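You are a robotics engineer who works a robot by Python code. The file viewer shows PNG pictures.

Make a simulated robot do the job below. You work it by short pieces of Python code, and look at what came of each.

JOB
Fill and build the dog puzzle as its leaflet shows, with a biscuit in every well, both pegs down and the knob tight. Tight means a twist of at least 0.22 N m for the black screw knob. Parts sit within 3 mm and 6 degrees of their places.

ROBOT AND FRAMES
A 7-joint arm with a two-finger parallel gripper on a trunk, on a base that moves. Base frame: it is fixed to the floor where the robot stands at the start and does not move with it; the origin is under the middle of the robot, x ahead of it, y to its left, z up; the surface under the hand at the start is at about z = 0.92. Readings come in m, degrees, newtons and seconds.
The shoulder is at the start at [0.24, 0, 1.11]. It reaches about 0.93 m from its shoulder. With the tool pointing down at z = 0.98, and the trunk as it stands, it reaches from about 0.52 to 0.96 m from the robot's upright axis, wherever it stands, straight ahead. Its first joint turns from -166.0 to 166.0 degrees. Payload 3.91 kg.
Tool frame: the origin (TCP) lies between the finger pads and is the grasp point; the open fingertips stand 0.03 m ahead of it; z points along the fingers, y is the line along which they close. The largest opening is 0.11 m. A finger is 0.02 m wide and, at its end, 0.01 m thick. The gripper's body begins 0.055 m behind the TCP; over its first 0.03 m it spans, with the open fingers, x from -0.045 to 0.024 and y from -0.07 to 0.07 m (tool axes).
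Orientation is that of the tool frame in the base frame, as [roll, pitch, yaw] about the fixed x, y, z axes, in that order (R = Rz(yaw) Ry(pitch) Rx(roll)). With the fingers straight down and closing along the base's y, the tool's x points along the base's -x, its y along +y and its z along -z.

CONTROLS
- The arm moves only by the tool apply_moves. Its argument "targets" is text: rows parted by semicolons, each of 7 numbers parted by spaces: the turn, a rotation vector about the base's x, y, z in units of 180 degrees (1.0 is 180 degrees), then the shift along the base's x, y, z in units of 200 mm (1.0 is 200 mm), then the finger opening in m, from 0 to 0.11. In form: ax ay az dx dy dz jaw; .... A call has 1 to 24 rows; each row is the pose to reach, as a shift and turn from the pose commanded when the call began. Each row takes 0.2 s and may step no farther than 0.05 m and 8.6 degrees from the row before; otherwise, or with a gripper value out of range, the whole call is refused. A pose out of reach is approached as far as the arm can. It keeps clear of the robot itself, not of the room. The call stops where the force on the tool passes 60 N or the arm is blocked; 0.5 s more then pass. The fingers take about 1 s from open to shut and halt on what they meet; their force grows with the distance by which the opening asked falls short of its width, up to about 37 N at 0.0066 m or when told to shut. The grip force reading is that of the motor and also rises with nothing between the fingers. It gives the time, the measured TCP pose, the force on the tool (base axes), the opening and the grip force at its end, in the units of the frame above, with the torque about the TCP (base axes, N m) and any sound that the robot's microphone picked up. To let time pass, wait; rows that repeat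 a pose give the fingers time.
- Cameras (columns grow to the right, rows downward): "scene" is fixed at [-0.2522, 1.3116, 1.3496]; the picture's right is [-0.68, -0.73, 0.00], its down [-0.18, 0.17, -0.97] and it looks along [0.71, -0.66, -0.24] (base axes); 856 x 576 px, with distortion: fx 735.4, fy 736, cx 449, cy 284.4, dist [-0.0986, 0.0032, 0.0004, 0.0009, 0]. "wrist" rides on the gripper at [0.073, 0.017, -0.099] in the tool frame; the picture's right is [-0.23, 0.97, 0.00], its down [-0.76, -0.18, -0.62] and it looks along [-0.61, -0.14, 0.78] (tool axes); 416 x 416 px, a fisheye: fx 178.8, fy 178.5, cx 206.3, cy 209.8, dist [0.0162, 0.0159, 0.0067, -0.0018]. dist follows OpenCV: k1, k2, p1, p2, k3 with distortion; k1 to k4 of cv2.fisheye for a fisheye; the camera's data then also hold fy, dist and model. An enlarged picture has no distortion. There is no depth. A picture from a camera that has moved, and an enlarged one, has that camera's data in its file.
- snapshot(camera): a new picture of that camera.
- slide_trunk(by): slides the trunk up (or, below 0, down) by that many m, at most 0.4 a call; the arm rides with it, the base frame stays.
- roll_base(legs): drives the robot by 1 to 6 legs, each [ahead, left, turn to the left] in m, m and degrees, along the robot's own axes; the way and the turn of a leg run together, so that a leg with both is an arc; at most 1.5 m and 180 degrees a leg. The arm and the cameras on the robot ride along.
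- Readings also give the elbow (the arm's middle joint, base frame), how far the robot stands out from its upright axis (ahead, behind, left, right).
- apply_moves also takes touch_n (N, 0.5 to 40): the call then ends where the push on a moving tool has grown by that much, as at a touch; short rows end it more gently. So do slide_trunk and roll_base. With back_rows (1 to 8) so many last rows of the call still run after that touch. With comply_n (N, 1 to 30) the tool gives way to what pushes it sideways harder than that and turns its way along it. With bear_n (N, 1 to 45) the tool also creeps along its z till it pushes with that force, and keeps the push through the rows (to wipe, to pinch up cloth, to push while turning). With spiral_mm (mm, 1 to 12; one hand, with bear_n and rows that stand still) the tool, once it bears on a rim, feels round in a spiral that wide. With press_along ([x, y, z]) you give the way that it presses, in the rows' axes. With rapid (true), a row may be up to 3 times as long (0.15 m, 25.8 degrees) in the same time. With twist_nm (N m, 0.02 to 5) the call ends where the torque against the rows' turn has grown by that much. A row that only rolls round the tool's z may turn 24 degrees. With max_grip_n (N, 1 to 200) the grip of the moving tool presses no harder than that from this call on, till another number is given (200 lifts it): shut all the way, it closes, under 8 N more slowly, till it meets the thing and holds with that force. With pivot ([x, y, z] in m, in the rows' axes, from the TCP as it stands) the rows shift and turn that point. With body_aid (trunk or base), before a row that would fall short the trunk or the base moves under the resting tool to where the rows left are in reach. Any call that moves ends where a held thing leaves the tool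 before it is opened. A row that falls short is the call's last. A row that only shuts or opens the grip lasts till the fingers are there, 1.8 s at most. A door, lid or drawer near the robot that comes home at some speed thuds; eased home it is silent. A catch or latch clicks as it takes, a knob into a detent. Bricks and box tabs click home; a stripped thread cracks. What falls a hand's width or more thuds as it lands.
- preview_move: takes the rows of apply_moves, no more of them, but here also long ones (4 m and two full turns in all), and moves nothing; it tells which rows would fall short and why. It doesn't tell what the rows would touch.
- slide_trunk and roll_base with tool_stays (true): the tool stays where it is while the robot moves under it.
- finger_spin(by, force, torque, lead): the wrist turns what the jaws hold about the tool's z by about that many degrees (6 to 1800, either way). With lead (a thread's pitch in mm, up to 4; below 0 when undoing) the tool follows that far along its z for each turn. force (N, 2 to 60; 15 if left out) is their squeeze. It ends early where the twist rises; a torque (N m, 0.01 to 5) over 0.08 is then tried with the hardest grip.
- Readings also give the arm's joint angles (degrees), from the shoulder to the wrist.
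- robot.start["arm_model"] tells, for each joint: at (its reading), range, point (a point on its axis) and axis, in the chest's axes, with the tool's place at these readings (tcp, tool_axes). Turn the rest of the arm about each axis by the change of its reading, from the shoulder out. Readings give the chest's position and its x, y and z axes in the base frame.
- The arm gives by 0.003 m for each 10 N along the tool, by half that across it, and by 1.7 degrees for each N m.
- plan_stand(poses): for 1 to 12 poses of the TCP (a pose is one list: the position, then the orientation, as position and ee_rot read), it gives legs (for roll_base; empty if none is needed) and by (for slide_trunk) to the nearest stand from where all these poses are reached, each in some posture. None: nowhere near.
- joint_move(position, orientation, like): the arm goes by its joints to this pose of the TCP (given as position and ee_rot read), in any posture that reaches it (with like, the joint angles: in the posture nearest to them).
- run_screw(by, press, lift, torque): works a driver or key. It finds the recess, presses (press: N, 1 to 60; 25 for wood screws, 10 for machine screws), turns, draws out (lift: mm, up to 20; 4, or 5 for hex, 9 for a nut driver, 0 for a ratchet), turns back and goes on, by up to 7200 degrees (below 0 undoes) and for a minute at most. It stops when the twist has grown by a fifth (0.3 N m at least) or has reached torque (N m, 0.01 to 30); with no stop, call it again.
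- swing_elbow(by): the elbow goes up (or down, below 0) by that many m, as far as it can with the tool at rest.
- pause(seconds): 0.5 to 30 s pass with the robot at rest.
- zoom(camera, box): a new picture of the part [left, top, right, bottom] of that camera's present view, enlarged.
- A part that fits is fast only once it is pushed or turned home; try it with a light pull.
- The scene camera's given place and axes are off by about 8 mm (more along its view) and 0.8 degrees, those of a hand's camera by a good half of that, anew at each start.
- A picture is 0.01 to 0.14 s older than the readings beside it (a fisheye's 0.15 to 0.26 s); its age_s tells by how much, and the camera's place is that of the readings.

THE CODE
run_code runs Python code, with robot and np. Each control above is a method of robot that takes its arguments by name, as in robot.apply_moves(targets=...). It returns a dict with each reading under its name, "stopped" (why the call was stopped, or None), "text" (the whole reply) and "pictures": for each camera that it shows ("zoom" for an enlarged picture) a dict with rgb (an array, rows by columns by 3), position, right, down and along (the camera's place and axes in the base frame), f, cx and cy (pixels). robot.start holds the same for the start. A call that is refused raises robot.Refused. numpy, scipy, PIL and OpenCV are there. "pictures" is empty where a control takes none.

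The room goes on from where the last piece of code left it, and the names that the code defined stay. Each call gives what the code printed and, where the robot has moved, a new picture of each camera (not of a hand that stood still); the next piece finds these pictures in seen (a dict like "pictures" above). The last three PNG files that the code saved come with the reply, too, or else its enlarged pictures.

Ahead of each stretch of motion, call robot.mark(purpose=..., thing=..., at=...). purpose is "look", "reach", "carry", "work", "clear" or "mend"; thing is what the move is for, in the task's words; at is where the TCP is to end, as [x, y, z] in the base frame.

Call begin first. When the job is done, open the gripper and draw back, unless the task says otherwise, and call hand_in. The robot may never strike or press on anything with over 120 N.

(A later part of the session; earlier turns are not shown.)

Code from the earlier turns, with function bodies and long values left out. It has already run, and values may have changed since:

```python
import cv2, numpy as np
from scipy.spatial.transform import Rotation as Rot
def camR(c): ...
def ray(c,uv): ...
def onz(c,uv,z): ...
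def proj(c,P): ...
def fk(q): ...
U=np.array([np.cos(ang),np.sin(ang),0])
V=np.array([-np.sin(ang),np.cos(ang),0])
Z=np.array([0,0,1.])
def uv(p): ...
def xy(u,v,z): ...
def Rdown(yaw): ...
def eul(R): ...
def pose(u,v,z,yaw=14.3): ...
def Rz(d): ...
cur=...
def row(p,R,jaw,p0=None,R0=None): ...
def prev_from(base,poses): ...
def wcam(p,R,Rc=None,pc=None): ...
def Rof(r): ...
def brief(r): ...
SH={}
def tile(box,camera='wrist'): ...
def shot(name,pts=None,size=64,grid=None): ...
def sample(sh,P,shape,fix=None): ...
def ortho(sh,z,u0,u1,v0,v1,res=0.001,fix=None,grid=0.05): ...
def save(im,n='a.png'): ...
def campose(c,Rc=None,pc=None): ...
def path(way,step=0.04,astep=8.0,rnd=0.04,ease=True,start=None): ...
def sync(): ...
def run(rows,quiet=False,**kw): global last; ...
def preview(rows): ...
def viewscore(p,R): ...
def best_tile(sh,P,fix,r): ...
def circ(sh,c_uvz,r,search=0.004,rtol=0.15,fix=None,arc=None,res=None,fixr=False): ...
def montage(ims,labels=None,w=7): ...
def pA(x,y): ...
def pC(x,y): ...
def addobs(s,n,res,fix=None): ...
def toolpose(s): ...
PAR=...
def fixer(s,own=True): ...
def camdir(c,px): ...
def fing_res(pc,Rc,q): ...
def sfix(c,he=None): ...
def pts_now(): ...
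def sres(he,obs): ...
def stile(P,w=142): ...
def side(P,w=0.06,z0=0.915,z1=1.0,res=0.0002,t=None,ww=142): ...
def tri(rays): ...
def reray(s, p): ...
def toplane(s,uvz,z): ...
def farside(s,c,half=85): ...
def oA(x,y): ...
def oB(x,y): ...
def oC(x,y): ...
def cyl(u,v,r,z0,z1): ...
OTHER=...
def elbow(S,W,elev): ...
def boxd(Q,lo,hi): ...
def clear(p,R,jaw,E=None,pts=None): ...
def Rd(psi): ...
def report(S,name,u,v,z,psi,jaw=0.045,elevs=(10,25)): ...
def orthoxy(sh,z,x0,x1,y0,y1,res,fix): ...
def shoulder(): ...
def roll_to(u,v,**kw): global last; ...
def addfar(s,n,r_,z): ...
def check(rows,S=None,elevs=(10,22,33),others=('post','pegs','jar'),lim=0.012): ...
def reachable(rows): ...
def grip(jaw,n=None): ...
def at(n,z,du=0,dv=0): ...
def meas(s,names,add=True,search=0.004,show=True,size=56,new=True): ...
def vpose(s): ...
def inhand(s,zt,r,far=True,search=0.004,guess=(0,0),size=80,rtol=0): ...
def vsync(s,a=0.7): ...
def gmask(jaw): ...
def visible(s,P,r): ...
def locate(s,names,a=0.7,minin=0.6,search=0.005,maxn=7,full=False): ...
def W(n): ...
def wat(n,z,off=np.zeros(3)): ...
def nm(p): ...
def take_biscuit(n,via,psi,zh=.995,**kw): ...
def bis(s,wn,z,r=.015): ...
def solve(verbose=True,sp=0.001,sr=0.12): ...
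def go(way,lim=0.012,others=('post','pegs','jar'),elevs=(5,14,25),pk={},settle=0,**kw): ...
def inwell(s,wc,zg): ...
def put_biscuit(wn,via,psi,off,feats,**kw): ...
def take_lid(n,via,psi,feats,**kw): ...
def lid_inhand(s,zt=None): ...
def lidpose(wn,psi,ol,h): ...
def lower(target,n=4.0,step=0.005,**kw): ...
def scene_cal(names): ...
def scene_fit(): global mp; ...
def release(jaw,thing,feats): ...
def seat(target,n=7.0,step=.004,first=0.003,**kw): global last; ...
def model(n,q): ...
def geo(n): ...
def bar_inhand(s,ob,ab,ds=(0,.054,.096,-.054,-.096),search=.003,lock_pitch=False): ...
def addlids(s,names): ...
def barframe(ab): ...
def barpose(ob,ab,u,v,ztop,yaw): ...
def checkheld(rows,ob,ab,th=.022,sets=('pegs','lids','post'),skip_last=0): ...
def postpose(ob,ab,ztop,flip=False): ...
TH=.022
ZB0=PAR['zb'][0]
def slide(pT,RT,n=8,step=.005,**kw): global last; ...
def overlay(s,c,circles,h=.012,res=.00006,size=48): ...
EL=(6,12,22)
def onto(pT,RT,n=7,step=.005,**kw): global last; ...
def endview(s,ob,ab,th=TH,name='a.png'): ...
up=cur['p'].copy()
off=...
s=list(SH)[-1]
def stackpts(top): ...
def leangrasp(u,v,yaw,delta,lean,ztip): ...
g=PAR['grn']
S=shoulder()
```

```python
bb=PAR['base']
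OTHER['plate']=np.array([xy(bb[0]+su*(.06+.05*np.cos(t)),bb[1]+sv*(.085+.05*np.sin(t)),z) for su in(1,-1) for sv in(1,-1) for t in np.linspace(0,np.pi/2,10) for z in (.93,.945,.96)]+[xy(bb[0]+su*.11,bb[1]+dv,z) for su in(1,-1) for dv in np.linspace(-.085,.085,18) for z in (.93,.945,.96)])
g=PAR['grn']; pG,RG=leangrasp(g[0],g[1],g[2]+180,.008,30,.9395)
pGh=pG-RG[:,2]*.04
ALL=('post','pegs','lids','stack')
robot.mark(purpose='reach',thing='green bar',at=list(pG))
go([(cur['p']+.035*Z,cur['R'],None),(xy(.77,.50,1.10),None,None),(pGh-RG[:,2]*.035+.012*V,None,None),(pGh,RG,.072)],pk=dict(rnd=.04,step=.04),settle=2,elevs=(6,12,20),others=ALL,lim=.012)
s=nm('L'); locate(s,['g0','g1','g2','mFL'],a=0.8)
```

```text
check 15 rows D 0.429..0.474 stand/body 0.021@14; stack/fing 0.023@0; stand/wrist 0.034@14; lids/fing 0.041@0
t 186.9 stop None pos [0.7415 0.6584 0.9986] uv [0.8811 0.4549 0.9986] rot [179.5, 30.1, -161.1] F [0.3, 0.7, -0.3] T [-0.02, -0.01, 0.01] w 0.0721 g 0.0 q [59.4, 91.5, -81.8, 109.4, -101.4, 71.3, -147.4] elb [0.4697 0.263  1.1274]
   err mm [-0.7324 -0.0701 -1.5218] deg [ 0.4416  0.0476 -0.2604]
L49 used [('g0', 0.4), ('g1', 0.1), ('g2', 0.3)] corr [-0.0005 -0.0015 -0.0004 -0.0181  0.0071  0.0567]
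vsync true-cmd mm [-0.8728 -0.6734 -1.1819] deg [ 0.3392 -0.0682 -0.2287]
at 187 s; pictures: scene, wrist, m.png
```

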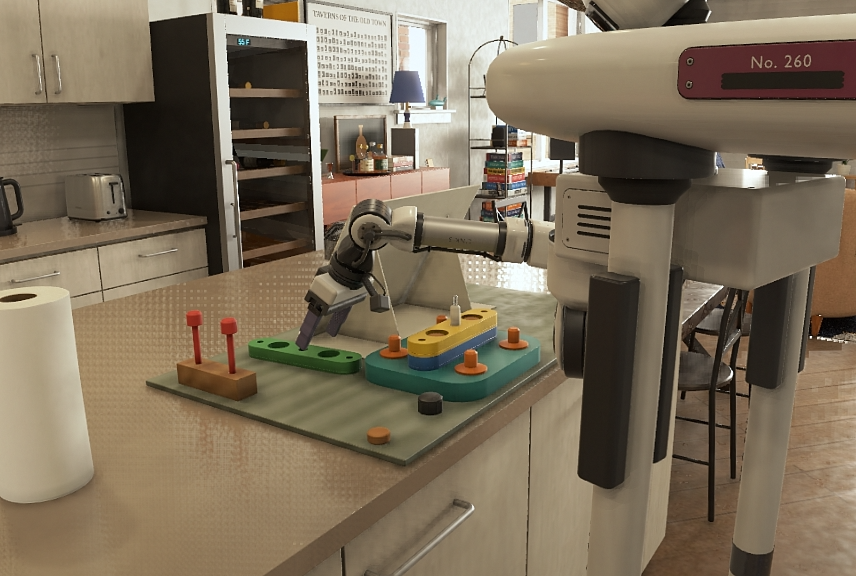

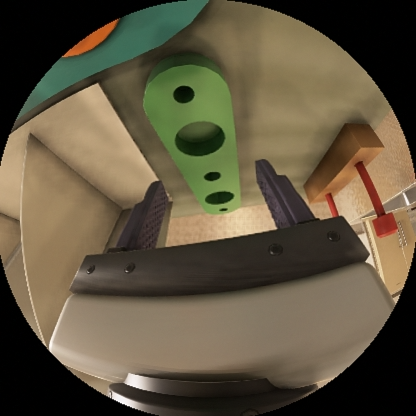

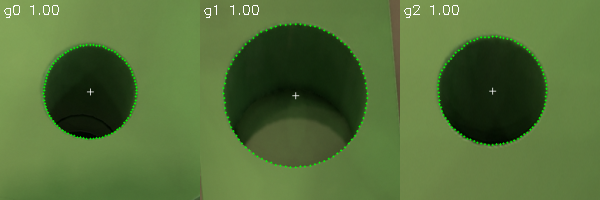

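```python
go([(pG,RG,.068)],pk=dict(step=.018),settle=1,elevs=(-3,3),others=ALL,lim=.012)
r=grip(0.0,35); assert .05<r['grip_width']<.056
s=nm('P'); locate(s,['mFL'],a=0)
p,R=vpose(s); t=np.radians(g[2]+180)
ob,ab=bar_inhand(s,R.T@(xy(g[0],g[1],PAR['zbar'][0])-p),R.T@xy(np.cos(t),np.sin(t),0),search=.004)
```

```text
check 4 rows D 0.477..0.489 stand/body 0.021@3; lids/cam 0.025@3; stand/wrist 0.032@1; post/fore-3 0.033@3
t 188.1 stop None pos [0.7621 0.6658 0.9639] uv [0.9029 0.4569 0.9639] rot [-179.8, 30.3, -160.7] F [-0.9, -1.1, 0.3] T [0.06, 0.02, -0.02] w 0.069 g 0.1 q [56.6, 89.4, -85.5, 106.3, -105.2, 68.5, -147.4] elb [0.4845 0.2695 1.1128]
   err mm [ 1.0044  0.6831 -1.5808] deg [-0.0637 -0.3404 -0.2112]
t 189.2 stop None pos [0.762  0.6656 0.9639] uv [0.9028 0.4568 0.9639] rot [-179.8, 30.4, -160.8] F [-1.3, -0.2, 0.8] T [0.04, -0.15, 0.01] w 0.0537 g 37.5 q [56.6, 89.4, -85.5, 106.3, -105.2, 68.5, -147.3] elb [0.4845 0.2695 1.1128]
   err mm [ 0.9044  0.4831 -1.5808] deg [-0.0309 -0.4347 -0.3114]
P50 used [] corr [0. 0. 0. 0. 0. 0.]
bar in hand mm [-13.0573  -0.0343  22.4602] axis [ 0.8629 -0.0019 -0.5053] | world [0.9255 0.4593 0.9522] yaw -175.06 pitch -0.03 cost 2.1 [0, 0.054, 0.096, -0.054, -0.096]
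at 189 s; pictures: scene, wrist, h.png
```

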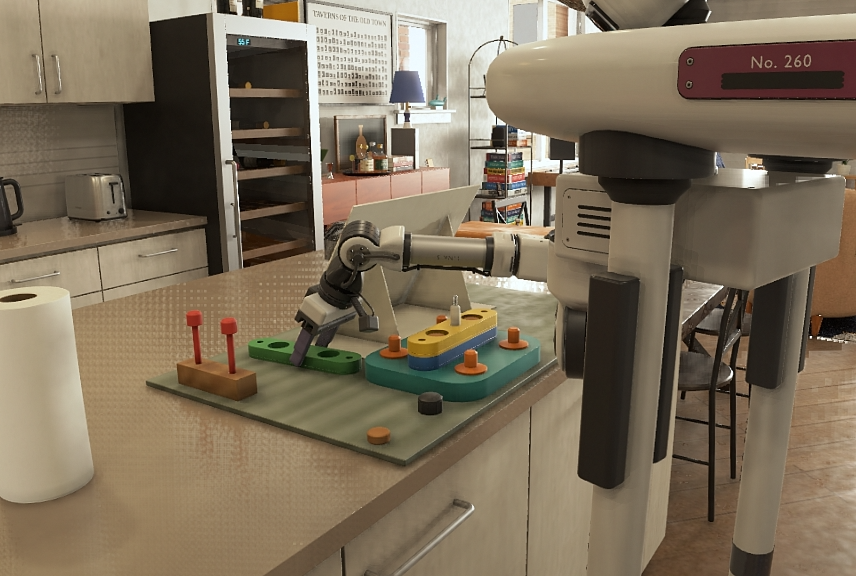

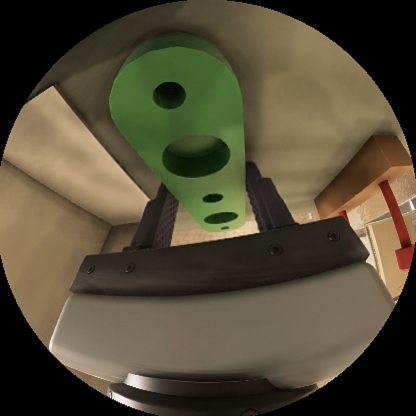

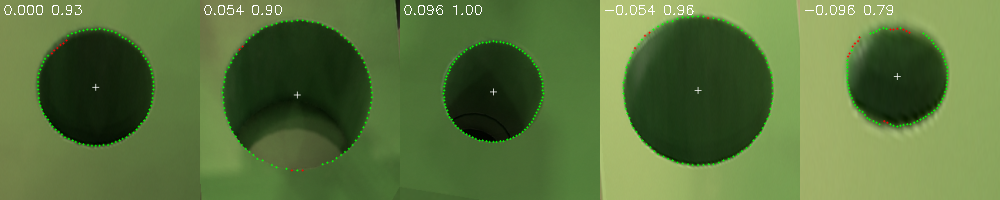

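```python
pH,RH=postpose(ob,ab,1.058+TH); pF,_=postpose(ob,ab,ZB0+3*TH)
R0g=cur['R']; c0=cur['p']
pm,_=barpose(ob,ab,.80,.515,1.085,185)
way=[(c0+.012*V+.014*Z,R0g,None),(c0+.052*V+.06*Z-.01*U,R0g,None),(pm,R0g,None),(pH+.017*Z+.004*V,RH,None),(pH,RH,0.0)]
rows=path(way,rnd=.035,step=.038); assert checkheld(rows,ob,ab,sets=('pegs','lids','post','plate','stack'))>=0.004
robot.mark(purpose='carry',thing='green bar',at=list(pF))
go(way,pk=dict(rnd=.035,step=.038),settle=2,elevs=(0,10,20),lim=0.005,others=ALL)
s=nm('H'); locate(s,['mFL','mNL','mFR','mNR'],a=0)
ob,ab=bar_inhand(s,ob,ab); print(np.array(PAR['base']))
```

```text
held {'stand': (np.float64(0.035), 9), 'pegs': (np.float64(0.066), 4), 'lids': (np.float64(0.037), 0), 'post': (np.float64(0.005), 19), 'plate': (np.float64(0.017), 0), 'stack': (np.float64(0.049), 4)}
check 20 rows D 0.370..0.486 stand/body 0.014@0; post/fing 0.018@19; stand/wrist 0.035@0; stand/fore0 0.042@0
t 193.8 stop None pos [0.575  0.5287 1.0928] uv [0.6878 0.3703 1.0928] rot [180.0, 30.3, 104.0] F [0.1, -0.4, -0.3] T [0.04, 0.01, 0.0] w 0.0537 g 37.4 q [73.1, 114.1, -76.4, 123.2, -87.1, 105.9, -54.9] elb [0.3837 0.2751 1.2683]
   err mm [0.3179 1.2345 0.0158] deg [ 0.0493  0.0123 -0.0114]
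H51 used [('mFL', 0.1)] corr [-0.0004  0.     -0.0002 -0.0017  0.0159  0.0071]
bar in hand mm [-12.9841  -0.0367  22.1751] axis [ 0.8617 -0.0006 -0.5074] | world [0.6872 0.3473 1.0802] yaw 89.75 pitch 0.15 cost 6.2 [0, 0.054, 0.096, -0.054]
[ 0.687   0.3466 -0.1802]
at 194 s; pictures: scene, wrist, m.png, h.png
```

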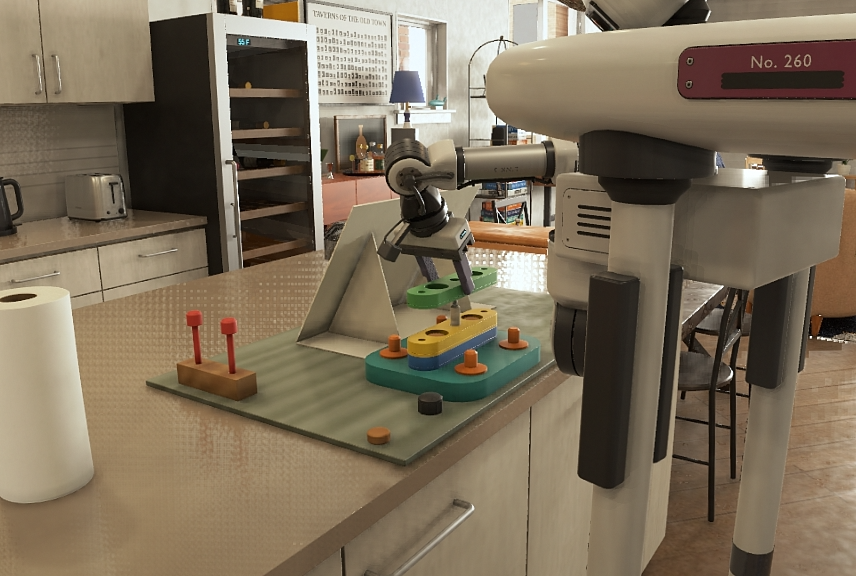

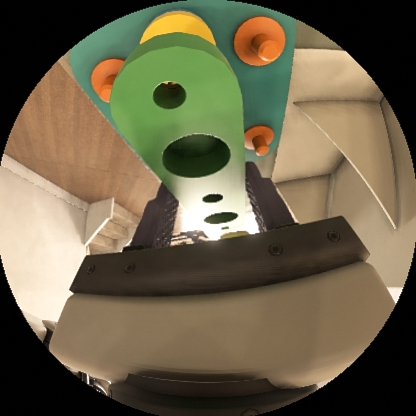

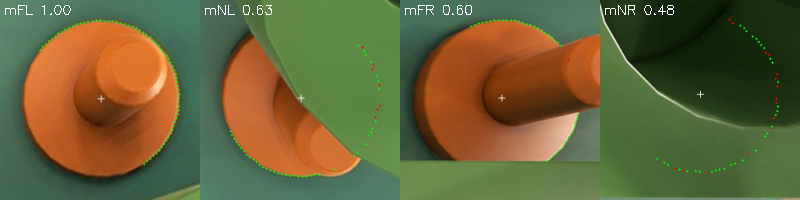

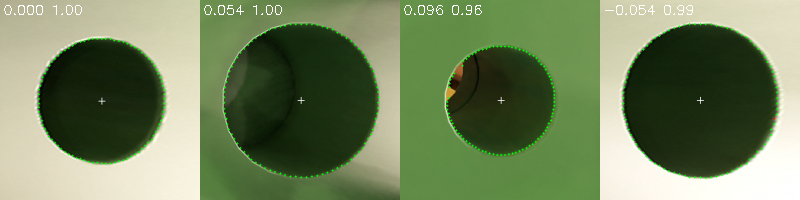

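```python
vsync(s,0.7)
p1,R1=postpose(ob,ab,ZB0+3*TH-.004)
r=onto(p1,R1,n=8,comply_n=2); print('bar top',r['position'][2]+(R1@ob)[2],'want',ZB0+3*TH)
s=nm('H'); locate(s,['mFL','mNL','mFR'],a=0)
ob,ab=bar_inhand(s,ob,ab)
save(side(xy(.687,.45,1),w=.09,z0=.945,z1=1.04,res=.00012,ww=130),'b.png')
save(side(xy(.687,.25,1),w=.09,z0=.945,z1=1.04,res=.00012,ww=130),'c.png')
```

```text
vsync true-cmd mm [ 0.2302  0.5197 -0.0417] deg [0.009  0.0304 0.0042]
t 197.0 stop stopped in row 12: the force on the tool changed by as much as was asked; the commanded pose now lies on the row's line, as far along as the tool got pos [0.5751 0.5265 1.0381] uv [0.6873 0.3681 1.0381] rot [180.0, 30.4, 104.2] F [-0.3, 0.7, 0.0] T [0.11, 0.08, 0.02] w 0.0537 g 37.2 q [72.1, 111.1, -83.2, 126.5, -92.5, 102.4, -51.2] elb [0.3885 0.268  1.2457]
   err mm [ 0.1939 -0.8622  0.    ]
bar top 1.0255791656461148 want 1.0259909725451488
H52 used [] corr [0. 0. 0. 0. 0. 0.]
bar in hand mm [-12.9467  -0.0262  22.1132] axis [ 0.8611 -0.0004 -0.5084] | world [0.6874 0.3467 1.0259] yaw 89.88 pitch 0.13 cost 12.4 [0, 0.054, 0.096, -0.054]
at 197 s; pictures: scene, wrist, h.png, b.png, c.png
```

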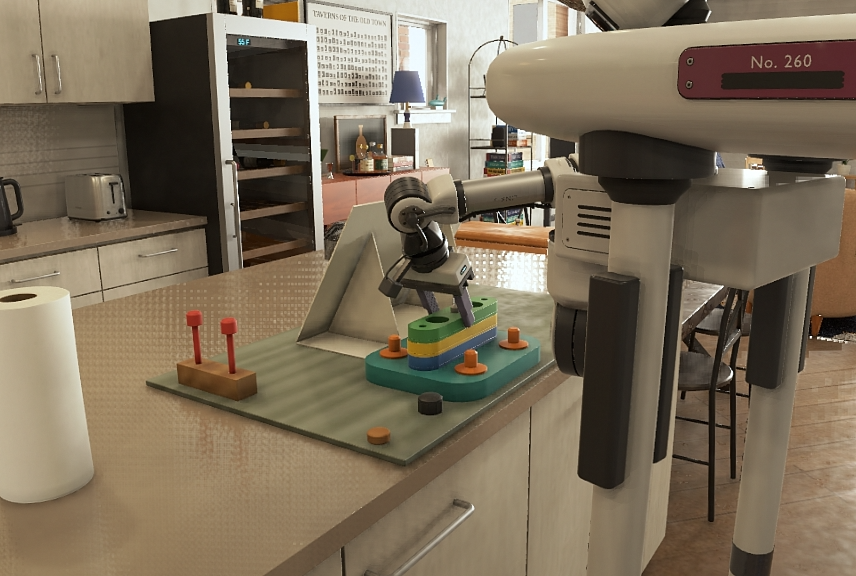

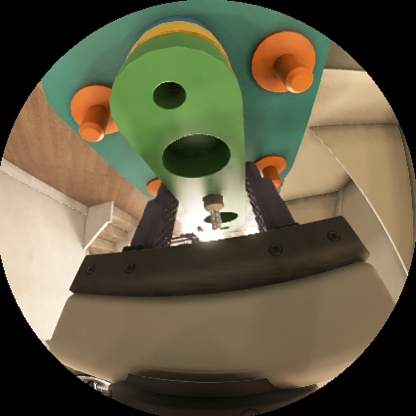

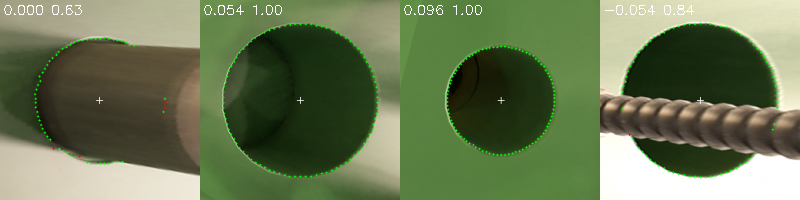

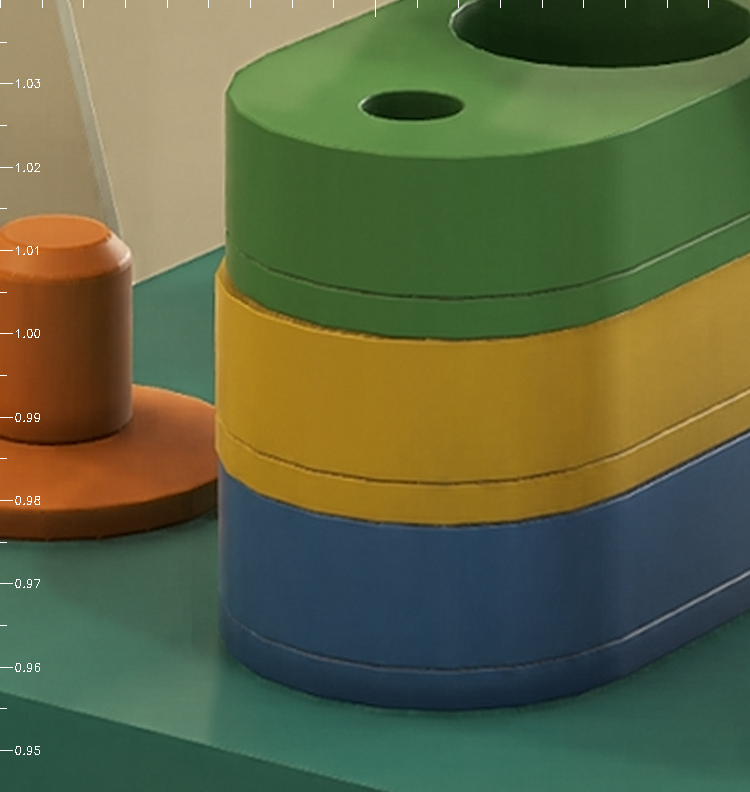

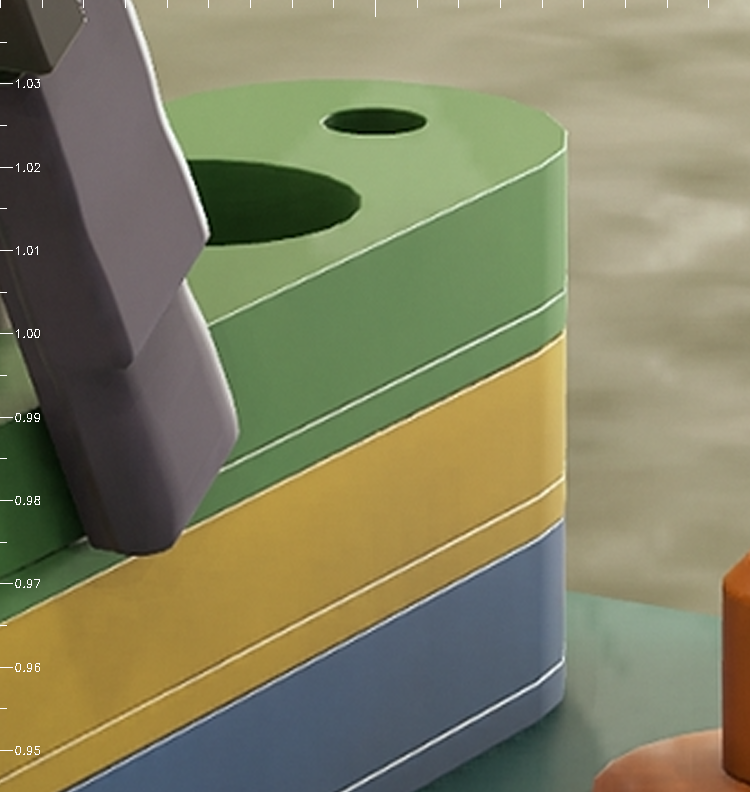

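```python
def nudge(du,dyaw,ob,dv=0,dz=0):
    c=cur['p']+cur['R']@ob; R=Rz(dyaw)@cur['R']; p=c+du*U+dv*V+dz*Z-R@ob
    return run([(p,R,cur['jaw'])]*2)
nudge(.0005,-.3,ob,dz=.0003)
save(np.hstack([side(xy(.687,.45,1),w=.07,z0=.945,z1=1.04,res=.00012,ww=130),side(xy(.687,.25,1),w=.07,z0=.945,z1=1.04,res=.00012,ww=130)]),'b.png')
```

```text
t 197.4 stop None pos [0.5752 0.5285 1.0373] uv [0.6879 0.3701 1.0373] rot [-179.9, 30.4, 104.2] F [-2.0, -0.8, 0.3] T [0.21, 0.08, -0.06] w 0.0537 g 36.9 q [71.9, 111.1, -83.3, 126.3, -92.4, 102.4, -51.2] elb [0.3924 0.2657 1.2449]
   err mm [-0.0974  1.0608 -1.1   ] deg [0.0661 0.1053 0.3639]
at 197 s; pictures: scene, wrist, b.png
```

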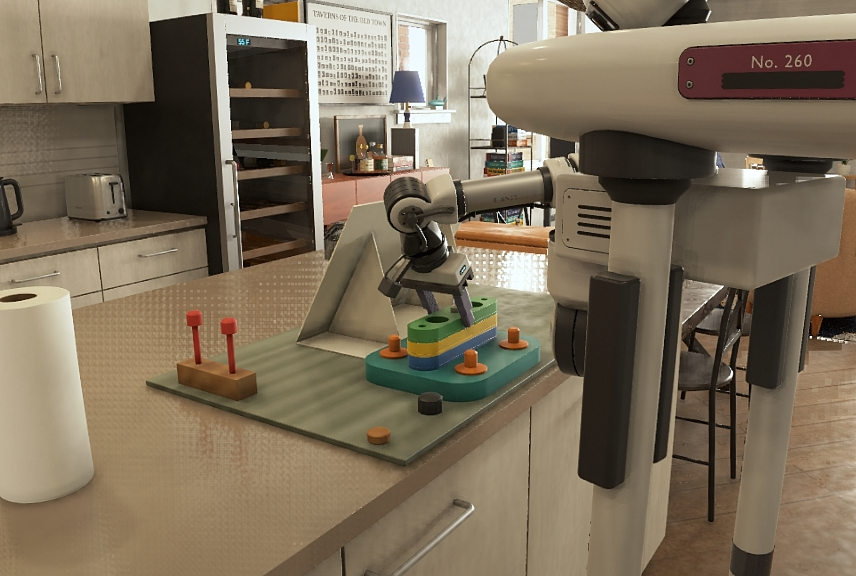

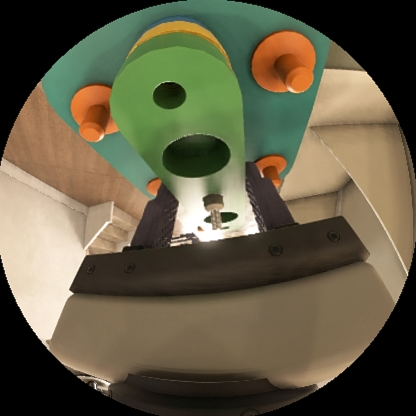

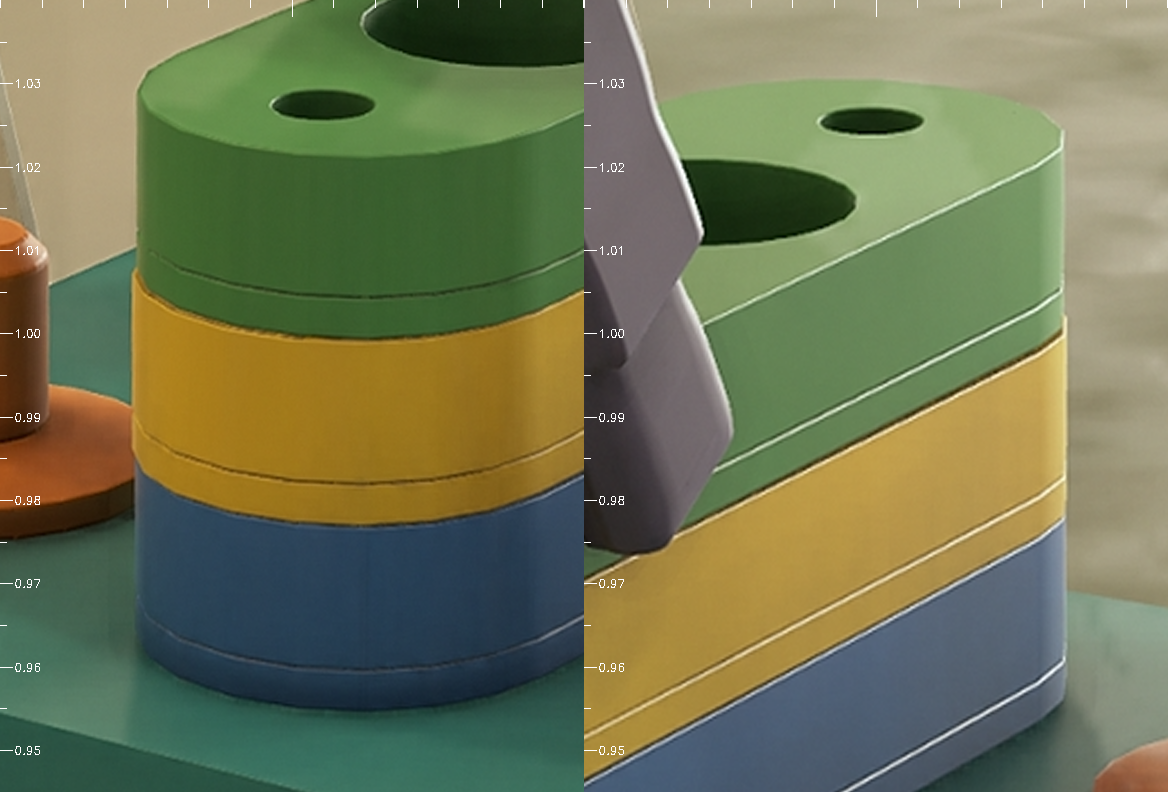

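```python
robot.mark(purpose='clear',thing='green bar',at=list(cur['p']-cur['R'][:,2]*.05))
grip(.07)
PAR['pG']=[*PAR['base'][:2],PAR['base'][2],ZB0+3*TH]
OTHER['stack']=stackpts(1.026)
def put_biscuit(wn,via,psi,off,feats,**kw):
    top=W(wn)[2]; R=Rd(psi); o=R@off; zf=top+.0328
    robot.mark(purpose='carry',thing='biscuit',at=list(wat(wn,zf,o)))
    go(via+[(wat(wn,zf+.035,o),R,0.0),(wat(wn,zf+.016,o),R,0.0)],pk=dict(rnd=.05,step=.045),settle=2,**kw)
    locate(nm('H'),feats,minin=0.55,a=0.7)
    go([(wat(wn,zf,o),R,0.0)],pk=dict(step=.012),settle=2,**{**kw,'lim':0.004})
    s=nm('H'); locate(s,feats,minin=0.55,a=0); e=uv(vpose(s)[0]-cur['p']); print('before letting go, mm',e*1000)
    if np.hypot(*e[:2])>.0019:
        vsync(s,.7); run([(wat(wn,zf,o),R,0.0)]*2)
    robot.mark(purpose='clear',thing='biscuit',at=list(cur['p']))
    grip(.044); s=nm('Q'); shot(s,pts=[xy(*W(wn))],size=90); inwell(s,W(wn),top-.006)
off=take_biscuit('k10',[(cur['p']-cur['R'][:,2]*.05,cur['R'],.07),(xy(.66,.54,1.085),None,None),(at('k10',1.04),Rd(-90),None)],-90,zh=.995,elevs=(10,20),lim=0.008)
put_biscuit('G3',[(at('k10',1.03),None,None),(xy(.665,.50,1.10),None,None)],-90,off,['G3','G4','mNL','mFL'],elevs=(10,20),lim=0.008)
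```

```text
t 198.2 stop None pos [0.5754 0.5285 1.0374] uv [0.6881 0.37   1.0374] rot [-179.9, 30.4, 104.2] F [0.4, 0.2, -0.7] T [0.02, 0.0, -0.01] w 0.0697 g 0.1 q [71.9, 111.1, -83.3, 126.3, -92.4, 102.4, -51.2] elb [0.3924 0.2657 1.2449]
   err mm [ 0.1026  1.0608 -1.    ] deg [0.0661 0.1053 0.3639]
check 10 rows D 0.297..0.391 post/fing 0.031@0; post/body 0.075@0; post/flange 0.087@0; stand/body 0.096@0
t 200.9 stop None pos [0.4493 0.7734 0.9649] uv [0.6264 0.6385 0.9649] rot [-179.9, 0.2, 104.4] F [-0.4, -0.2, -0.2] T [0.01, 0.01, -0.03] w 0.0478 g 0.0 q [50.9, 104.9, -83.8, 142.5, -75.9, 82.1, -13.3] elb [0.5136 0.2975 1.2084]
   err mm [ 2.4034 -0.5082  0.9   ] deg [-0.2185  0.0473  0.0998]
t 202.6 stop None pos [0.4493 0.7734 0.965 ] uv [0.6264 0.6385 0.965 ] rot [-179.9, 0.2, 104.4] F [-0.1, -0.3, -0.1] T [0.02, -0.01, 0.02] w 0.029 g 9.9 q [51.0, 104.9, -83.8, 142.5, -75.9, 82.1, -13.3] elb [0.5136 0.2975 1.2084]
   err mm [ 2.4034 -0.5082  1.    ] deg [-0.2185  0.0473  0.0998]
in hand mm [-0.0791 -0.2099 23.176 ] r 0.0150 inl 0.89
check 9 rows D 0.302..0.442 post/fing 0.040@8; post/body 0.077@8; stand/body 0.094@7; post/flange 0.096@8
t 205.1 stop None pos [0.5668 0.5563 1.0718] uv [0.6866 0.3991 1.0718] rot [180.0, 0.1, 104.4] F [0.2, -0.1, 0.5] T [-0.02, -0.02, 0.01] w 0.029 g 10.1 q [77.2, 105.5, -73.3, 117.3, -68.5, 97.1, -60.9] elb [0.3581 0.2538 1.2216]
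   err mm [-0.1332 -1.6532 -2.991 ] deg [-0.0969 -0.0248  0.1   ]
H54 used [('G4', 1.1), ('mNL', 1.1), ('mFL', 1.3)] corr [-0.0014  0.0002  0.0006  0.0055 -0.1385  0.0639]
vsync true-cmd mm [-2.537  -0.2703 -2.0043] deg [-0.1375 -0.0831  0.1317]
check 2 rows D 0.431..0.433 post/fing 0.040@0; post/body 0.061@1; post/flange 0.081@1; stand/body 0.098@0
t 206.0 stop None pos [0.569  0.5573 1.0579] uv [0.689  0.3995 1.0579] rot [180.0, 0.1, 104.4] F [-0.2, 0.5, 0.5] T [0.0, 0.0, -0.01] w 0.029 g 10.1 q [76.8, 104.7, -74.8, 117.9, -70.0, 96.1, -60.6] elb [0.3571 0.2558 1.2147]
   err mm [ 2.0668 -0.6532 -0.891 ] deg [-0.0969 -0.0248  0.1   ]
H55 used [('G4', 0.9), ('mNL', 1.2), ('mFL', 1.0)] corr [-0.0006  0.0001  0.0001  0.0121 -0.1398  0.0569]
before letting go, mm [ 0.6743 -0.2949  0.2085]
t 206.8 stop None pos [0.5691 0.5571 1.058 ] uv [0.6891 0.3993 1.058 ] rot [-179.8, -0.2, 104.5] F [0.9, -0.1, 0.0] T [-0.02, 0.01, -0.01] w 0.044 g 0.1 q [76.8, 104.6, -74.8, 117.7, -69.7, 96.2, -60.7] elb [0.3582 0.2552 1.2155]
   err mm [ 2.1668 -0.8532 -0.791 ] deg [0.144  0.2435 0.2003]
rim [0.6882 0.4005 1.026 ] r 0.0188 inl 0.96 | biscuit off centre mm [0.3434 0.0136] inl 0.87
at 207 s; pictures: scene, wrist, h.png, m.png, w.png
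```

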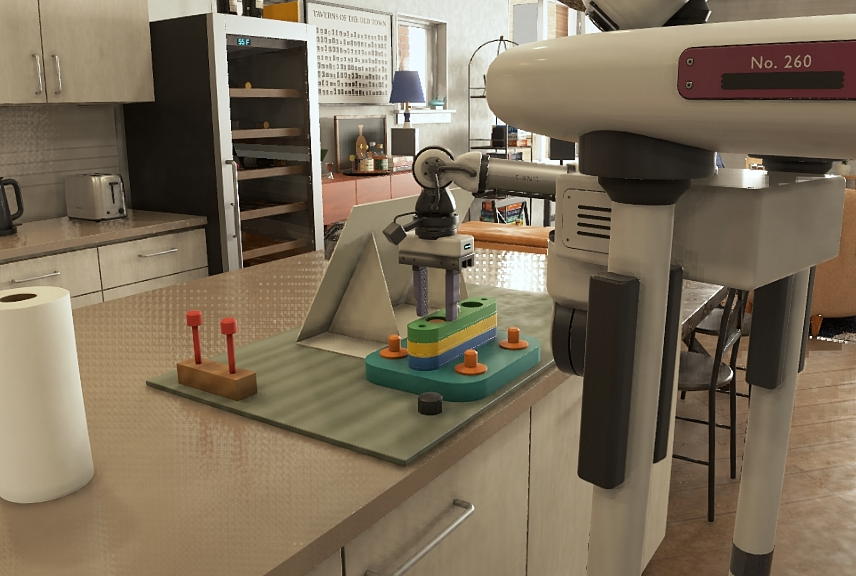

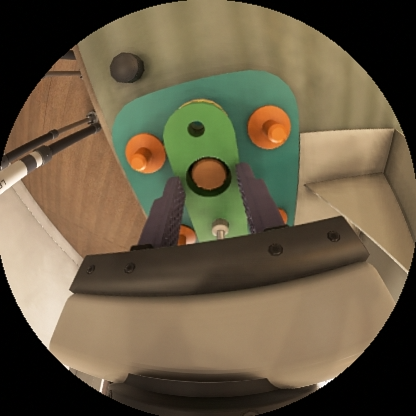

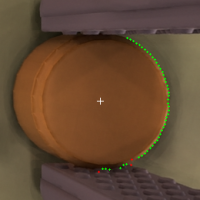

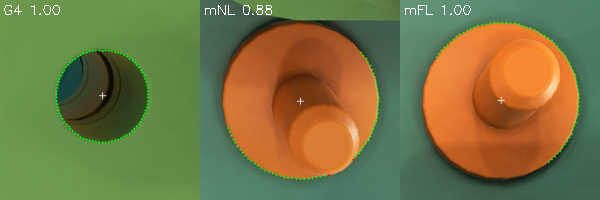

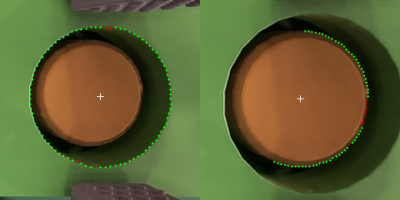

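```python
up=cur['p'].copy(); up[2]=1.11
off=take_biscuit('k3',[(up,None,None),(xy(.665,.22,1.105),None,None),(at('k3',1.025),None,None)],-90,zh=.995,elevs=(3,10,20),lim=0.008,others=('post','stack','lids'))
put_biscuit('G1',[(at('k3',1.01),None,None),(xy(.66,.17,1.10),None,None)],-90,off,['G1','G0','G3','mNR','mFR','mNL','mFL'],elevs=EL,lim=0.008)
```

```text
check 14 rows D 0.440..0.701 post/fing 0.027@2; stack/fing 0.027@0; lids/fing 0.065@0; post/body 0.085@0
t 210.4 stop None pos [0.5899 0.1065 0.9639] uv [ 0.5979 -0.0425  0.9639] rot [179.9, -0.2, 104.5] F [-1.0, -0.8, -0.2] T [0.01, -0.01, -0.02] w 0.0477 g 0.0 q [74.5, 94.3, -88.9, 42.3, -87.8, 94.0, -136.7] elb [0.3779 0.2409 1.1412]
   err mm [-0.3572  0.2529 -0.1   ] deg [ 0.2186 -0.0471  0.1998]
t 212.4 stop None pos [0.5899 0.1065 0.964 ] uv [ 0.5979 -0.0425  0.964 ] rot [179.9, -0.2, 104.5] F [0.0, -0.5, -0.4] T [0.0, -0.02, 0.02] w 0.0289 g 10.2 q [74.5, 94.3, -88.9, 42.3, -87.8, 94.0, -136.7] elb [0.3779 0.2409 1.1412]
   err mm [-0.3572  0.2529  0.    ] deg [ 0.2186 -0.0471  0.1998]
in hand mm [-0.4117 -0.186  22.8739] r 0.0150 inl 0.91
check 11 rows D 0.493..0.697 post/fing 0.040@10; post/body 0.081@10; stand/body 0.095@9; post/flange 0.096@10
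t 215.1 stop None pos [0.5949 0.453  1.0768] uv [0.6884 0.292  1.0768] rot [179.9, -0.1, 104.4] F [-0.3, -0.3, -0.6] T [0.0, -0.01, 0.01] w 0.0289 g 10.1 q [81.5, 105.5, -76.9, 104.6, -71.5, 98.2, -78.5] elb [0.3358 0.2551 1.2179]
   err mm [ 1.7051 -0.5492  2.009 ] deg [ 0.1217 -0.0721  0.0999]
H58 used [('G1', 0.6), ('G0', 0.8), ('G3', 0.6), ('mFR', 0.8), ('mNL', 1.1), ('mFL', 1.1)] corr [-0.0007 -0.0001  0.0009 -0.0346 -0.1517 -0.0628]
vsync true-cmd mm [ 0.5745 -0.4923  3.0359] deg [ 0.088  -0.1027  0.0524]
check 2 rows D 0.488..0.491 post/fing 0.040@1; post/body 0.066@1; post/flange 0.081@1; post/cam 0.095@1
t 216.0 stop None pos [0.5935 0.4533 1.0595] uv [0.6871 0.2927 1.0595] rot [179.9, -0.2, 104.5] F [-0.3, 0.3, 0.1] T [0.01, -0.03, 0.0] w 0.0289 g 10.1 q [81.8, 104.1, -78.4, 106.0, -73.0, 96.8, -78.0] elb [0.3336 0.2521 1.2087]
   err mm [ 0.3051 -0.2492  0.709 ] deg [ 0.2186 -0.0471  0.1998]
H59 used [('G0', 0.7), ('G3', 0.9), ('mFR', 1.7), ('mNL', 2.0), ('mFL', 1.0)] corr [-0.0008  0.0013 -0.0003 -0.0111 -0.1463 -0.0501]
before letting go, mm [0.2334 1.0863 0.1556]
t 216.8 stop None pos [0.5935 0.4533 1.0595] uv [0.6871 0.2927 1.0595] rot [179.9, -0.2, 104.5] F [0.0, -0.8, 0.7] T [-0.02, -0.01, 0.0] w 0.0439 g 0.0 q [81.8, 104.1, -78.4, 106.0, -73.0, 96.8, -78.0] elb [0.3336 0.2521 1.2087]
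   err mm [ 0.3051 -0.2492  0.709 ] deg [ 0.2186 -0.0471  0.1998]
rim [0.6872 0.2911 1.026 ] r 0.0190 inl 0.92 | biscuit off centre mm [0.1093 0.8768] inl 1.00
at 217 s; pictures: scene, wrist, h.png, m.png, w.png
```

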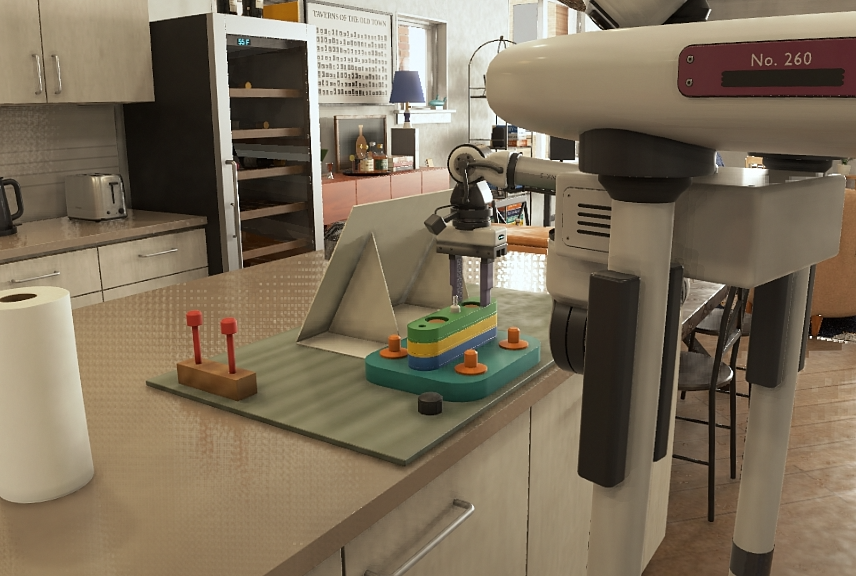

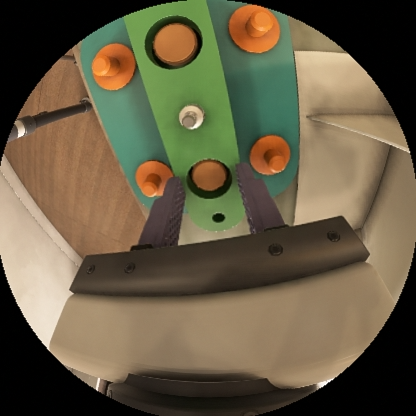

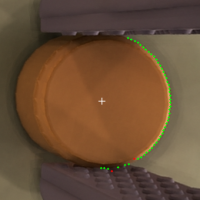

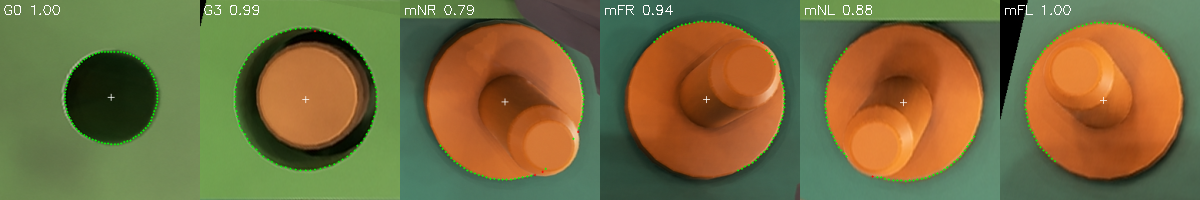

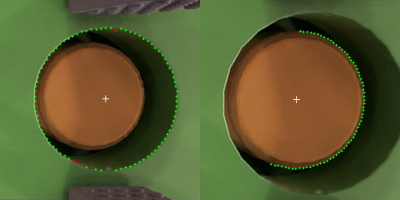

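```python
s=list(SH)[-1]; locate(s,['G1','G0','G3','G4','mNR','mFR','mNL','mFL'],a=0.5); _=solve(False); print(np.array(PAR['pG']),np.array(PAR['cov']),PAR['zc'])
a=ortho(SH['D'],0.932,0.97,1.09,-0.1,0.16,0.0002,fix=fixer('D'),grid=0.01); save(a,'a.png')
c=PAR['cov']
for S in [xy(.39,.05,1.113),xy(.395,0,1.113),xy(.395,-.05,1.113)]:
  for lean in (15,20,25,30):
    for dl in (0,-.02):
        p,R=leangrasp(c[0]+.001,c[1],c[2],dl,-lean,.9355); Wr=p-R[:,2]*.205; out=[]
        for el in (0,8,16):
            E=elbow(S,Wr,el); out.append(None if E is None else round(float(clear(p,R,.062,E)['fore']),3))
        o=clear(p,R,.062)
        print(uv(S)[:2],lean,dl,'D %.3f'%np.linalg.norm(Wr-S),'fore',out,{k:round(float(x),3) for k,x in o.items() if k!='fing'})
```

```text
Q60 used [('G1', 0.5), ('G0', 0.4), ('G3', 0.9), ('mFR', 1.8), ('mNL', 2.2), ('mFL', 1.0)] corr [-0.0007  0.0012 -0.0004  0.0012 -0.1558 -0.07  ]
vsync true-cmd mm [0.2282 1.0027 0.0359] deg [ 0.1049 -0.1434  0.1326]
BA cost 83.6 n 983 he [-0.0048 -0.0027  0.0011  0.2418  0.2914  0.0328] base [ 0.687   0.3467 -0.1748] zb [0.9602] zbar [0.952]
[ 0.6877  0.3464 -0.1315  1.0258] [ 1.0453  0.0348 88.9002] [np.float64(0.9420133075692215)]
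[0.39 0.05] 15 0 D 0.661 fore [0.005, 0.008, 0.003] {'body': 0.012, 'cam': 0.106, 'flange': 0.063, 'wrist': 0.099}
[0.39 0.05] 15 -0.02 D 0.664 fore [0.018, 0.021, 0.015] {'body': 0.014, 'cam': 0.106, 'flange': 0.062, 'wrist': 0.1}
[0.39 0.05] 20 0 D 0.663 fore [0.018, 0.02, 0.014] {'body': 0.01, 'cam': 0.108, 'flange': 0.061, 'wrist': 0.097}
[0.39 0.05] 20 -0.02 D 0.666 fore [0.031, 0.033, 0.026] {'body': 0.014, 'cam': 0.107, 'flange': 0.061, 'wrist': 0.1}
[0.39 0.05] 25 0 D 0.665 fore [0.03, 0.031, 0.024] {'body': 0.009, 'cam': 0.108, 'flange': 0.058, 'wrist': 0.096}
[0.39 0.05] 25 -0.02 D 0.669 fore [0.044, 0.044, 0.036] {'body': 0.013, 'cam': 0.108, 'flange': 0.059, 'wrist': 0.102}
[0.39 0.05] 30 0 D 0.668 fore [0.042, 0.042, 0.034] {'body': 0.007, 'cam': 0.108, 'flange': 0.056, 'wrist': 0.097}
[0.39 0.05] 30 -0.02 D 0.672 fore [0.056, 0.055, 0.046] {'body': 0.013, 'cam': 0.108, 'flange': 0.058, 'wrist': 0.105}
[0.395 0.   ] 15 0 D 0.653 fore [0.02, 0.024, 0.021] {'body': 0.012, 'cam': 0.106, 'flange': 0.063, 'wrist': 0.099}
[0.395 0.   ] 15 -0.02 D 0.653 fore [0.034, 0.037, 0.034] {'body': 0.014, 'cam': 0.106, 'flange': 0.062, 'wrist': 0.1}
[0.395 0.   ] 20 0 D 0.653 fore [0.033, 0.036, 0.033] {'body': 0.01, 'cam': 0.108, 'flange': 0.061, 'wrist': 0.097}
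[0.395 0.   ] 20 -0.02 D 0.654 fore [0.047, 0.05, 0.046] {'body': 0.014, 'cam': 0.107, 'flange': 0.061, 'wrist': 0.1}
[0.395 0.   ] 25 0 D 0.654 fore [0.045, 0.048, 0.044] {'body': 0.009, 'cam': 0.108, 'flange': 0.058, 'wrist': 0.096}
[0.395 0.   ] 25 -0.02 D 0.655 fore [0.06, 0.061, 0.057] {'body': 0.013, 'cam': 0.108, 'flange': 0.059, 'wrist': 0.102}
[0.395 0.   ] 30 0 D 0.655 fore [0.057, 0.059, 0.054] {'body': 0.007, 'cam': 0.108, 'flange': 0.056, 'wrist': 0.097}
[0.395 0.   ] 30 -0.02 D 0.657 fore [0.072, 0.073, 0.067] {'body': 0.013, 'cam': 0.108, 'flange': 0.058, 'wrist': 0.105}
[ 0.395 -0.05 ] 15 0 D 0.652 fore [0.031, 0.035, 0.034] {'body': 0.012, 'cam': 0.106, 'flange': 0.063, 'wrist': 0.099}
[ 0.395 -0.05 ] 15 -0.02 D 0.652 fore [0.044, 0.048, 0.047] {'body': 0.014, 'cam': 0.106, 'flange': 0.062, 'wrist': 0.1}
[ 0.395 -0.05 ] 20 0 D 0.651 fore [0.044, 0.047, 0.045] {'body': 0.01, 'cam': 0.108, 'flange': 0.061, 'wrist': 0.097}
[ 0.395 -0.05 ] 20 -0.02 D 0.651 fore [0.058, 0.061, 0.059] {'body': 0.014, 'cam': 0.107, 'flange': 0.061, 'wrist': 0.1}
[ 0.395 -0.05 ] 25 0 D 0.651 fore [0.056, 0.059, 0.056] {'body': 0.009, 'cam': 0.108, 'flange': 0.058, 'wrist': 0.096}
[ 0.395 -0.05 ] 25 -0.02 D 0.651 fore [0.07, 0.073, 0.07] {'body': 0.013, 'cam': 0.108, 'flange': 0.059, 'wrist': 0.102}
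[ 0.395 -0.05 ] 30 0 D 0.650 fore [0.068, 0.07, 0.067] {'body': 0.007, 'cam': 0.108, 'flange': 0.056, 'wrist': 0.097}
[ 0.395 -0.05 ] 30 -0.02 D 0.651 fore [0.082, 0.084, 0.081] {'body': 0.013, 'cam': 0.108, 'flange': 0.058, 'wrist': 0.105}
at 217 s; pictures: m.png, a.png
```

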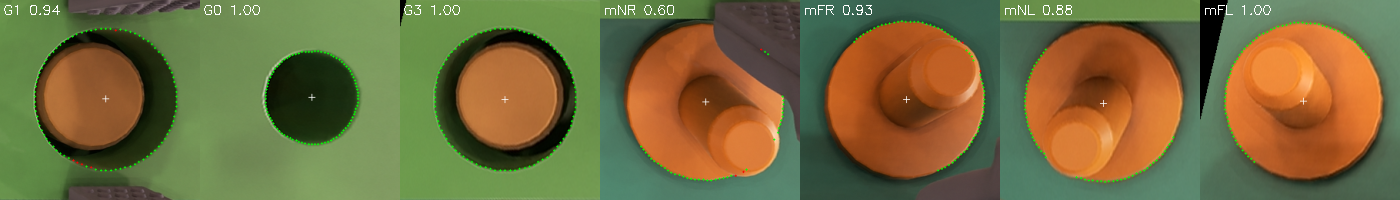

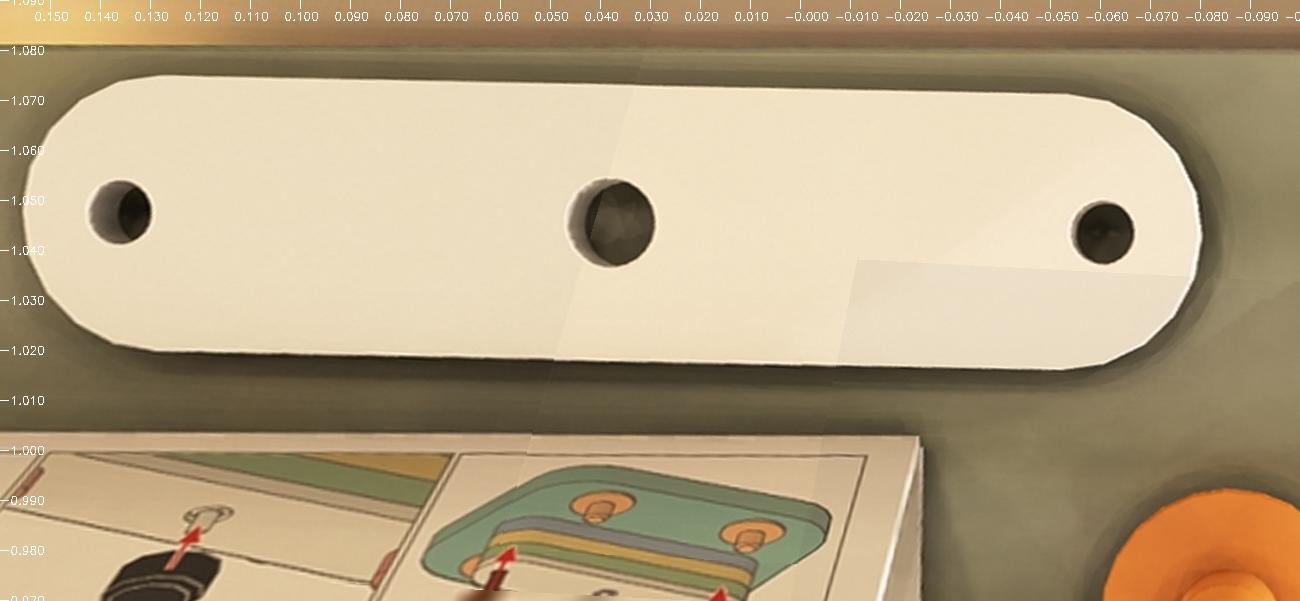

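```python
c=PAR['cov']; pC_,RC=leangrasp(c[0]+.0008,c[1],c[2],-.015,-20,.9358)
robot.mark(purpose='reach',thing='white cover',at=list(pC_))
go([(np.r_[cur['p'][:2],1.10],Rd(-90),.062)],pk=dict(step=.03),others=('post','stack'),lim=.008)
roll_to(.388,-.005)
way=[(xy(.90,-.21,1.08),None,None),(xy(1.05,-.11,1.04),RC,None),(pC_+xy(.004,-.005,.05),RC,None),(pC_+xy(.001,0,.017),RC,.062)]
rows=path(way,rnd=.05,step=.045); check(rows,elevs=(0,8,16,25),others=('jar',)); reachable(rows)
```

```text
check 2 rows D 0.495..0.502 stack/fing 0.023@0; post/fing 0.045@0; post/body 0.085@0; stand/body 0.094@1
t 217.8 stop None pos [0.5924 0.4538 1.0974] uv [0.6861 0.2934 1.0974] rot [179.9, -0.2, 104.5] F [0.5, -0.2, 0.0] T [0.01, -0.02, -0.01] w 0.0617 g 0.1 q [81.4, 106.9, -75.0, 103.1, -69.7, 100.0, -78.9] elb [0.3382 0.255  1.2309]
   err mm [-0.7817 -0.2632 -2.6   ] deg [ 0.2186 -0.0471  0.1998]
t 222.7 stop None pos [ 0.7893 -0.136   1.0992] uv [ 0.7313 -0.3267  1.0992] rot [179.9, -0.2, 104.6] F [-1.0, 0.1, 0.2] T [-0.01, 0.0, 0.03] w 0.0617 g 0.1 q [81.4, 106.9, -75.0, 103.1, -69.7, 100.0, -78.9] elb [ 0.3776 -0.3624  1.2282]
shoulder [ 0.3798 -0.0206  1.1153] [0.1338, 0.0771, 0.2]
check 14 rows D 0.510..0.688 stand/fing 0.001@13; stand/fore25 0.021@13; stand/body 0.022@13; stand/fore16 0.042@13
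at 223 s; pictures: scene, wrist
```

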